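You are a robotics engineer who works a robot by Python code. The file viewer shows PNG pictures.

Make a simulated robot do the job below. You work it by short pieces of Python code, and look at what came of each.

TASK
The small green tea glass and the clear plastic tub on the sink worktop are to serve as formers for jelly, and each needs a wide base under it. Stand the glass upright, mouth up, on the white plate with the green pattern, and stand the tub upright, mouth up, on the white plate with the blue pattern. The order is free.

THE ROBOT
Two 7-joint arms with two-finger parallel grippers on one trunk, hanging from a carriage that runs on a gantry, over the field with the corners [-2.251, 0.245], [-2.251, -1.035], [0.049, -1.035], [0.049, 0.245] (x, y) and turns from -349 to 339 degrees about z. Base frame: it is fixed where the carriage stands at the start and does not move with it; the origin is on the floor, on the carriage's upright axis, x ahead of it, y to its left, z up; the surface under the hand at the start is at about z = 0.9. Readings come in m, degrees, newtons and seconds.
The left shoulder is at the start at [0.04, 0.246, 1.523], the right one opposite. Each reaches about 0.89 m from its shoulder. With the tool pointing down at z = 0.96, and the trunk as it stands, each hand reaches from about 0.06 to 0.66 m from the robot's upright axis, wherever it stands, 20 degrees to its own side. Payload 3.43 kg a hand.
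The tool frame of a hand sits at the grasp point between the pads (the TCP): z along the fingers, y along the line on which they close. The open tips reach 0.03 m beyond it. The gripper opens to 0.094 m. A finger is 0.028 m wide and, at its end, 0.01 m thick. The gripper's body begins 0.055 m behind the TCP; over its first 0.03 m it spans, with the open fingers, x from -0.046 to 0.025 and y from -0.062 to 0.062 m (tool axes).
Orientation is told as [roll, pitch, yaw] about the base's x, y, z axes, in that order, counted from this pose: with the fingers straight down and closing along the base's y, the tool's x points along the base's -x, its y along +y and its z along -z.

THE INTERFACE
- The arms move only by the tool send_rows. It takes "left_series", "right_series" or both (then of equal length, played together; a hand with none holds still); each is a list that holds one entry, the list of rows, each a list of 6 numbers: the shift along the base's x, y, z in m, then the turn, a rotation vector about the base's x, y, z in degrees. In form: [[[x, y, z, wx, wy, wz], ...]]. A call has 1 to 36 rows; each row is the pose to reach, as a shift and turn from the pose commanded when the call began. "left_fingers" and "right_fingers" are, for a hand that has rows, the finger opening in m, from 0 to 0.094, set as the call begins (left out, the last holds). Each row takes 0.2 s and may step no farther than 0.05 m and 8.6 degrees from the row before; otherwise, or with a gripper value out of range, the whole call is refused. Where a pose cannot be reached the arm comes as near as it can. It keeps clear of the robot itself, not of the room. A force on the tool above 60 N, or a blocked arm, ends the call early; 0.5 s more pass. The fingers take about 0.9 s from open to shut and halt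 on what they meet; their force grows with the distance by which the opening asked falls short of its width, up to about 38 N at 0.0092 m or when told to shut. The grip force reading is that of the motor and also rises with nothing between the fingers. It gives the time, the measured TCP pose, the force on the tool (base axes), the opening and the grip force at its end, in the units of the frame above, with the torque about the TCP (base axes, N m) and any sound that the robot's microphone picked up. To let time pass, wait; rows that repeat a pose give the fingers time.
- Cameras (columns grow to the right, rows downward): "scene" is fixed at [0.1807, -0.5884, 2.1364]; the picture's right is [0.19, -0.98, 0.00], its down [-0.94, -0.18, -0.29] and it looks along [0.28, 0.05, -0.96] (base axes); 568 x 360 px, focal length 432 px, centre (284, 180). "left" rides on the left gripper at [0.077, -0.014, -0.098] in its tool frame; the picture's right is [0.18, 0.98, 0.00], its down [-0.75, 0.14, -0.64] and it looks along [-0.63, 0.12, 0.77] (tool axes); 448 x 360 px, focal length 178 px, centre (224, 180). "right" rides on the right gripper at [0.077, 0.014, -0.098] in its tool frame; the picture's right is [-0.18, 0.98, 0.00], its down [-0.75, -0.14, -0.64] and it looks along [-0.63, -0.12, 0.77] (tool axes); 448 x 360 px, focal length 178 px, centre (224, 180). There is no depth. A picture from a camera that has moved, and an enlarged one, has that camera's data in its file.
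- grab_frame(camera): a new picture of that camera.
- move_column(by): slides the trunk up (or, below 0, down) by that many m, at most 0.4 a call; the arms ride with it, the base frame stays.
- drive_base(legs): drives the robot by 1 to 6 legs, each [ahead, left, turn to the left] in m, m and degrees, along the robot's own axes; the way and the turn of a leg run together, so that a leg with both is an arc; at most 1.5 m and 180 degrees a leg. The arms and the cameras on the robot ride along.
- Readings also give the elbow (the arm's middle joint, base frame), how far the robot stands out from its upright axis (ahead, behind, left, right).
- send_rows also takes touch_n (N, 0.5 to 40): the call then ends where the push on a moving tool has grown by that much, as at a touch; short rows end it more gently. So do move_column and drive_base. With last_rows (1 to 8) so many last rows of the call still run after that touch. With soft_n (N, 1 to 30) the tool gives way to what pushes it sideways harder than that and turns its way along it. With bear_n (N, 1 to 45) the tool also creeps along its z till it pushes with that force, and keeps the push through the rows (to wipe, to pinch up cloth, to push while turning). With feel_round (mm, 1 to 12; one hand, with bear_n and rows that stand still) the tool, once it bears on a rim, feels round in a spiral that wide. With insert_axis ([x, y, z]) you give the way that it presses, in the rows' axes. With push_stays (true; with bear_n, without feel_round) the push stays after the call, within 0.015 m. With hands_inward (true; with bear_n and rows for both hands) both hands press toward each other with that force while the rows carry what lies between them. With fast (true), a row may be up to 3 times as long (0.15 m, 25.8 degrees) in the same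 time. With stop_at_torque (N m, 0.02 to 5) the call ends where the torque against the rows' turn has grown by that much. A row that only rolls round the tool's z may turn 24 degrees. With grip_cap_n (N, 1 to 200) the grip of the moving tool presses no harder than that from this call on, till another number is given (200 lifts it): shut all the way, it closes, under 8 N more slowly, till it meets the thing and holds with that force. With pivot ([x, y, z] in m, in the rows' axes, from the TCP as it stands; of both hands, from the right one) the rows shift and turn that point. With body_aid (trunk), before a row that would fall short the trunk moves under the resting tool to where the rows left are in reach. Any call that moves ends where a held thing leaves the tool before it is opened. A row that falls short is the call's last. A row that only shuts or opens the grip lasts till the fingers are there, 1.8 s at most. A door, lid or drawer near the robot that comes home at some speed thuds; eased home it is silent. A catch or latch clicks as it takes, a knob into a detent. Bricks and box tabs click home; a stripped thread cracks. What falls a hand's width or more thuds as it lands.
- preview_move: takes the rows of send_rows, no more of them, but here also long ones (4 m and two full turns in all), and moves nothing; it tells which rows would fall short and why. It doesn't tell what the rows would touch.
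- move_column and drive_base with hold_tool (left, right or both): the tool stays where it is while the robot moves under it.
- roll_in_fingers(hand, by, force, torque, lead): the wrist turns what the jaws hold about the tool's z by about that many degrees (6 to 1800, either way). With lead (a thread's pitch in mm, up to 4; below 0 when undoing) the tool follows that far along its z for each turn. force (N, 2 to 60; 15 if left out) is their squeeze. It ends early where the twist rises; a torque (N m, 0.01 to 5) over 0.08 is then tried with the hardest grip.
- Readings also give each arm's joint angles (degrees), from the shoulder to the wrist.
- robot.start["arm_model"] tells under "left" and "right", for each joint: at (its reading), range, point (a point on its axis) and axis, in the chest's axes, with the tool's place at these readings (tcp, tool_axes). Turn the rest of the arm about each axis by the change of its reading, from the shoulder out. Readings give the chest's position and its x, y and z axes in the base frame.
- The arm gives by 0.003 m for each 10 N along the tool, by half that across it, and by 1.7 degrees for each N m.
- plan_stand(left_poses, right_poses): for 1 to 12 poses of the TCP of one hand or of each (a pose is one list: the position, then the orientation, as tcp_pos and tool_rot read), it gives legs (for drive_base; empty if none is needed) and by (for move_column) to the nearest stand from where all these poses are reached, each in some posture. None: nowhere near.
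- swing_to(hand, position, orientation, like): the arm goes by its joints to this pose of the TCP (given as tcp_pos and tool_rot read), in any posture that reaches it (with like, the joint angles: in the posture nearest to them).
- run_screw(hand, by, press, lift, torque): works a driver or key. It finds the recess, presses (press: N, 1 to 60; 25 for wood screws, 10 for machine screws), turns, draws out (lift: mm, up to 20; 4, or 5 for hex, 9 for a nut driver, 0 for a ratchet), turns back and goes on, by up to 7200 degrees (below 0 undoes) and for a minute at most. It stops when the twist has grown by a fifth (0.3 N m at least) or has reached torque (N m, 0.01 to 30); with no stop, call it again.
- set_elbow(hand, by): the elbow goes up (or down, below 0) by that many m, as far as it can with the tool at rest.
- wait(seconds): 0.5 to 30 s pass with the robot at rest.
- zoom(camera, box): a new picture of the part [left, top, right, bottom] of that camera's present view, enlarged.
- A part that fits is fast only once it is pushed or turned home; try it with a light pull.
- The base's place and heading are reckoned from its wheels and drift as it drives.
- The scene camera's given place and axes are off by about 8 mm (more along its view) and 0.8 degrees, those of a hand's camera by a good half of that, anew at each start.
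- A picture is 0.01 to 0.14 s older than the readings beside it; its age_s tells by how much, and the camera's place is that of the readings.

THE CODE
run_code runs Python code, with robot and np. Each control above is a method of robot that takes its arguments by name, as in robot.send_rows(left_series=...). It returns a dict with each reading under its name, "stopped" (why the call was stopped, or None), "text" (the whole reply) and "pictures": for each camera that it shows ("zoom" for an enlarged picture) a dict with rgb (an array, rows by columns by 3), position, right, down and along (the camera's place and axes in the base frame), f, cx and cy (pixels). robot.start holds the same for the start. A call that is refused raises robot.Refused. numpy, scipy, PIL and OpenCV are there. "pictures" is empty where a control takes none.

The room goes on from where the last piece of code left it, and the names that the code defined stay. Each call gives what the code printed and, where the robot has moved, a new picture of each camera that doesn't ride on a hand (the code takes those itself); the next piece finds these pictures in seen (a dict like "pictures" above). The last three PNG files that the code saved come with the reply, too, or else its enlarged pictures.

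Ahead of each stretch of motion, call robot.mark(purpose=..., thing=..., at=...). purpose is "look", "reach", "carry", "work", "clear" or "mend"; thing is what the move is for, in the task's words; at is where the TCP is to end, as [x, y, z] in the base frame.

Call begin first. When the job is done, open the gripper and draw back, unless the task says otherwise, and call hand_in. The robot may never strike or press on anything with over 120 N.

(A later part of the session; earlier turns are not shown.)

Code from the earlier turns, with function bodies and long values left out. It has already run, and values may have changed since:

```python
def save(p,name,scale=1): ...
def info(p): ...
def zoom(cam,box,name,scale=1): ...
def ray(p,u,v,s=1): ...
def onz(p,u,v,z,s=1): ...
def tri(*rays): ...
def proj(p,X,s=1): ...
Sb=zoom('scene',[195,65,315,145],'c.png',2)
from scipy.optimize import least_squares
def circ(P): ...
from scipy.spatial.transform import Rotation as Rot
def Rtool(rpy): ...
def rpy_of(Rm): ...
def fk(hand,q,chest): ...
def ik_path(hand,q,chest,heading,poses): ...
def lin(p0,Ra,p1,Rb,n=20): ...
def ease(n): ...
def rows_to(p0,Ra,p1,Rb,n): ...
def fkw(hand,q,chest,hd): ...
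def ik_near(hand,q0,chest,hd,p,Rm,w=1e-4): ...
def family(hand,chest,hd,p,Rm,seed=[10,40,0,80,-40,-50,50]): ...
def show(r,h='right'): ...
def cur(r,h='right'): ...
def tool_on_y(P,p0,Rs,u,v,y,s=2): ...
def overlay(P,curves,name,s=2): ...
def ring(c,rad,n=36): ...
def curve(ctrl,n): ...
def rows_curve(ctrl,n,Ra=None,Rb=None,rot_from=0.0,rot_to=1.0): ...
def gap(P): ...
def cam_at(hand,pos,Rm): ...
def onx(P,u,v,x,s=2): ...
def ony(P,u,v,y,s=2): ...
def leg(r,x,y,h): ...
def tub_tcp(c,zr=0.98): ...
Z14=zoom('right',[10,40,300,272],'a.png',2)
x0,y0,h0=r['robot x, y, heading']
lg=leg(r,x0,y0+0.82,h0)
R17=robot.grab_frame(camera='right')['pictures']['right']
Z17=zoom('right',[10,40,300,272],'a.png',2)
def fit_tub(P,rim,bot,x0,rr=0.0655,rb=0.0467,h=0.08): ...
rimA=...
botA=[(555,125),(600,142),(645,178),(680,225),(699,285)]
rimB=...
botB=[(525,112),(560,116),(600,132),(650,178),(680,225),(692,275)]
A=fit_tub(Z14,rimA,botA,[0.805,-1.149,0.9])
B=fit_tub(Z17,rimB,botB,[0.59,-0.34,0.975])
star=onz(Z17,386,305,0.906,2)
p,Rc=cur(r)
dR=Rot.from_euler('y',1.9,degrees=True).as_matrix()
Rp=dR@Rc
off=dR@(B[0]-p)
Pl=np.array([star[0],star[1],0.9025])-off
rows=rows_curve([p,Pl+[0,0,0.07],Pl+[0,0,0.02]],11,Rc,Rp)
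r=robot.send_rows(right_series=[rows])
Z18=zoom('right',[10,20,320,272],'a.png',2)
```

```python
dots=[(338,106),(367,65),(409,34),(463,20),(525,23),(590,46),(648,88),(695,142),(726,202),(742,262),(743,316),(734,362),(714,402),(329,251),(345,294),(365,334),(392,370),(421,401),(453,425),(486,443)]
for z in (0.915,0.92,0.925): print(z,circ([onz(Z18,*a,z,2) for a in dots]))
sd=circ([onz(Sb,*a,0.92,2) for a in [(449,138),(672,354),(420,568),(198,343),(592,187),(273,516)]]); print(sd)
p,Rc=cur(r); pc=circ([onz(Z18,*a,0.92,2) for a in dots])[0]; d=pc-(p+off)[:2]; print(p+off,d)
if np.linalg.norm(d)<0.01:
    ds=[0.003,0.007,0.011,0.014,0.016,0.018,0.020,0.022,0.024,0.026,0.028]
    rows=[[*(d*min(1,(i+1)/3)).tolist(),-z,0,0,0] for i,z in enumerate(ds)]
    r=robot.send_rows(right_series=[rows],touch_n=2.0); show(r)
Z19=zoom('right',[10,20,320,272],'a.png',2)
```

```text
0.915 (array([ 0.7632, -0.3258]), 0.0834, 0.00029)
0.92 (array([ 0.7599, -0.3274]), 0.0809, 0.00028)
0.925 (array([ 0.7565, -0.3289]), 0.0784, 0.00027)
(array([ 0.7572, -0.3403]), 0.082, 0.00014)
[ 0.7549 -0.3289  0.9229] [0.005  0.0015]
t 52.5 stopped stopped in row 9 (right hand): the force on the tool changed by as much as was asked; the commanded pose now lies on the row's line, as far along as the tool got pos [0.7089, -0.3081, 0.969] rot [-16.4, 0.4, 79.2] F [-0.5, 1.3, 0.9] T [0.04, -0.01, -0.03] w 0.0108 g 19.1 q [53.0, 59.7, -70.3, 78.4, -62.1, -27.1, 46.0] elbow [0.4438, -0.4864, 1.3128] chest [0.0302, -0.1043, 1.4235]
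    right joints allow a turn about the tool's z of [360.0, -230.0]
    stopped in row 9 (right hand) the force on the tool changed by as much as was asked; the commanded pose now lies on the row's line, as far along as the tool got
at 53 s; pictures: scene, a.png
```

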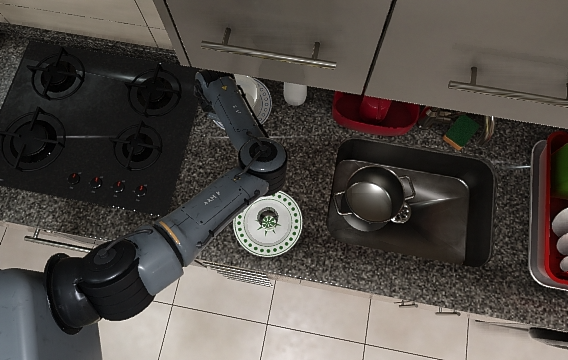

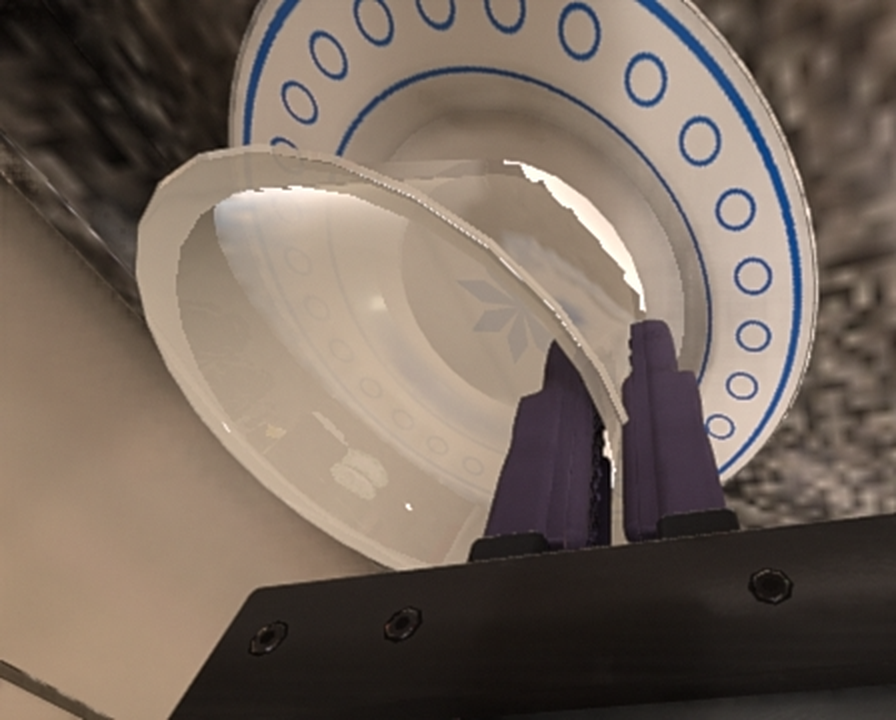

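```python
p,Rc=cur(r); end=[0.54,-0.31,1.075]
rows=rows_curve([p,p-0.06*Rc[:,2],p-0.105*Rc[:,2],end],12)
pv=robot.preview_move(right_series=[rows])['text']; print(pv)
robot.mark(purpose='clear',thing='clear plastic tub',at=end)
r=robot.send_rows(right_series=[[[0]*6]],right_fingers=0.04); show(r)
if r['right_gripper_width']>0.035 and pv.startswith('every'):
    r=robot.send_rows(right_series=[rows]); show(r)
R20=robot.grab_frame(camera='right')['pictures']['right']; save(R20,'r.png',2)
S20=zoom('scene',[195,65,315,145],'a.png',2)
S21=zoom('scene',[210,180,330,265],'b.png',2)
```

```text
every row is in reach
t 53.5 stopped None pos [0.7089, -0.3082, 0.969] rot [-16.4, 0.4, 79.2] F [0.0, 0.4, -0.6] T [0.02, 0.05, 0.0] w 0.0396 g 0.1 q [53.0, 59.7, -70.3, 78.4, -62.1, -27.1, 46.0] elbow [0.4438, -0.4864, 1.3128] chest [0.0302, -0.1043, 1.4235]
    left_mean force [0.1, 0.22, -0.33]
    right_mean force [0.31, -0.14, 0.25]
    right joints allow a turn about the tool's z of [360.0, -230.0]
t 56.2 stopped None pos [0.5385, -0.311, 1.0771] rot [-16.5, 0.4, 79.2] F [-0.1, -0.5, 0.3] T [-0.02, 0.01, 0.0] w 0.0396 g 0.0 q [51.0, 78.9, -64.9, 126.1, -81.0, -29.7, 80.7] elbow [0.3892, -0.564, 1.3774] chest [0.0302, -0.1043, 1.4235]
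    right joints allow a turn about the tool's z of [90.0, -250.0]
at 56 s; pictures: scene, r.png, a.png, b.png
```

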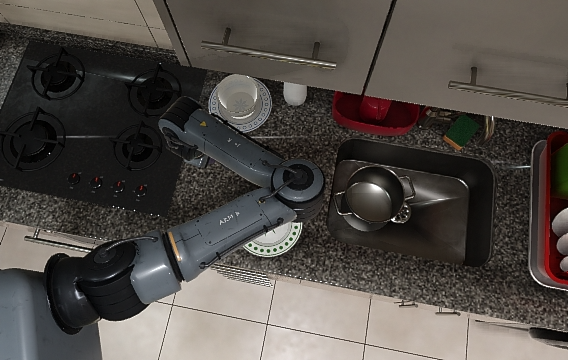

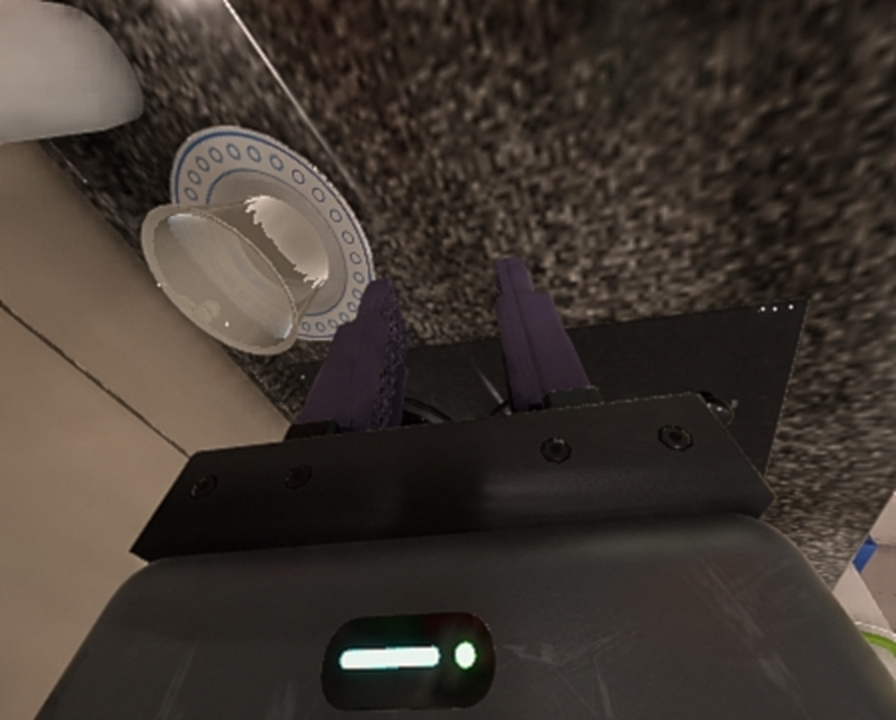

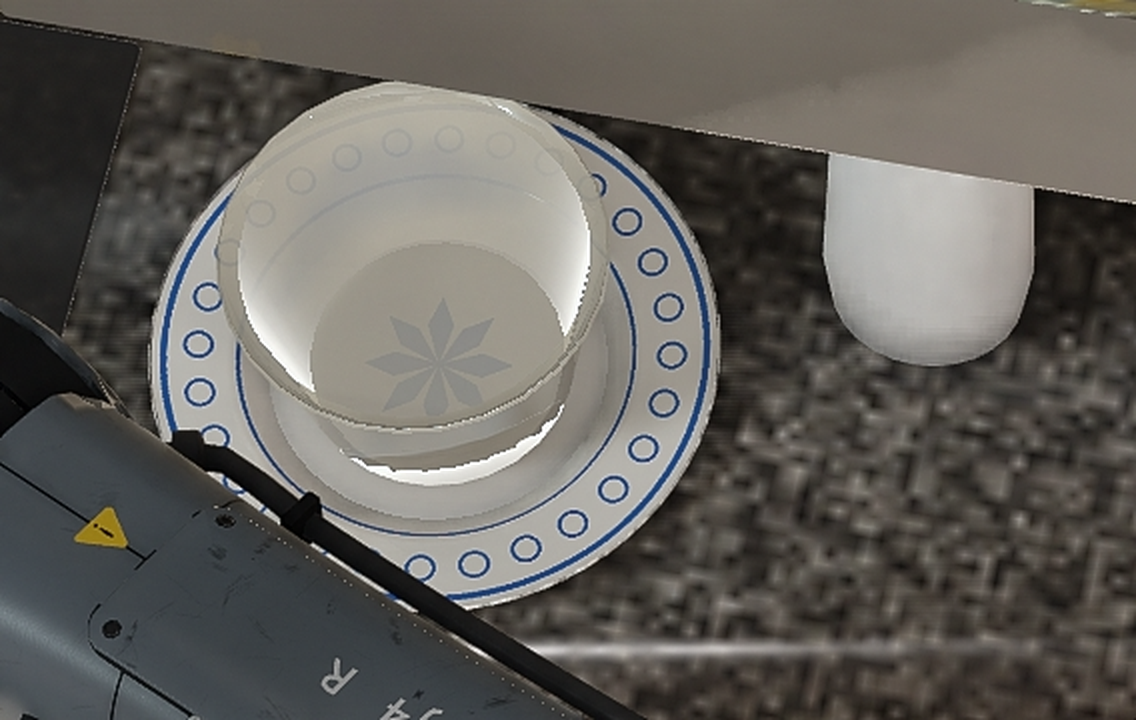

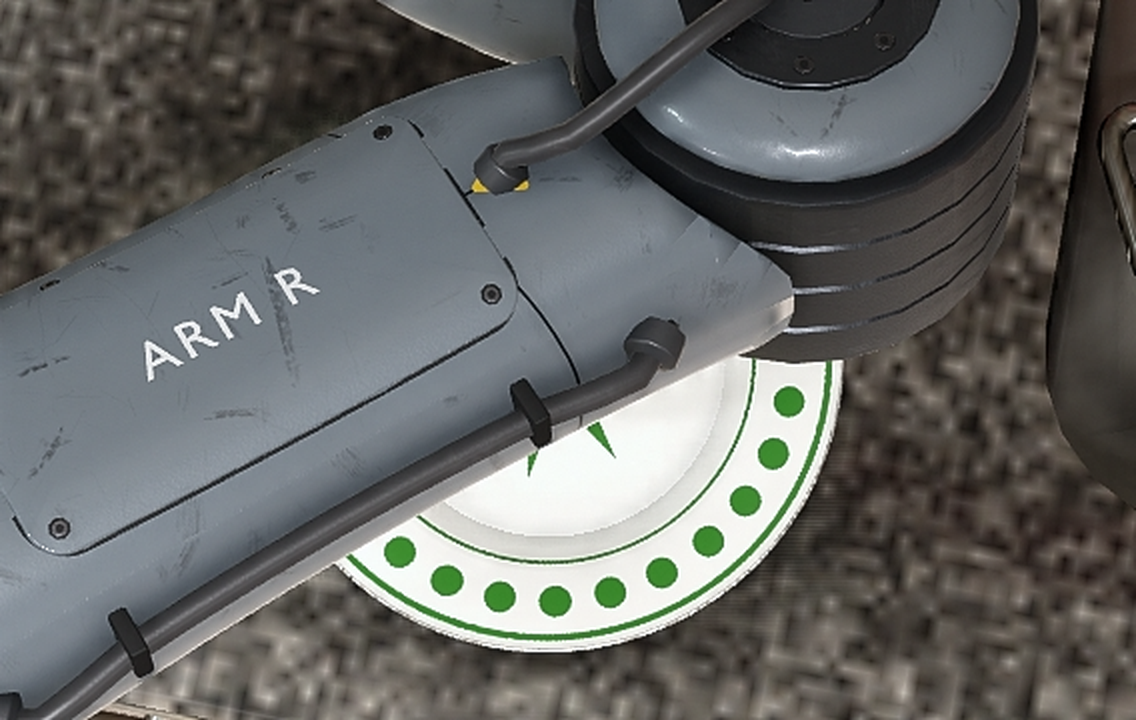

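Request:
hand_in()

```text
Handed in.
```

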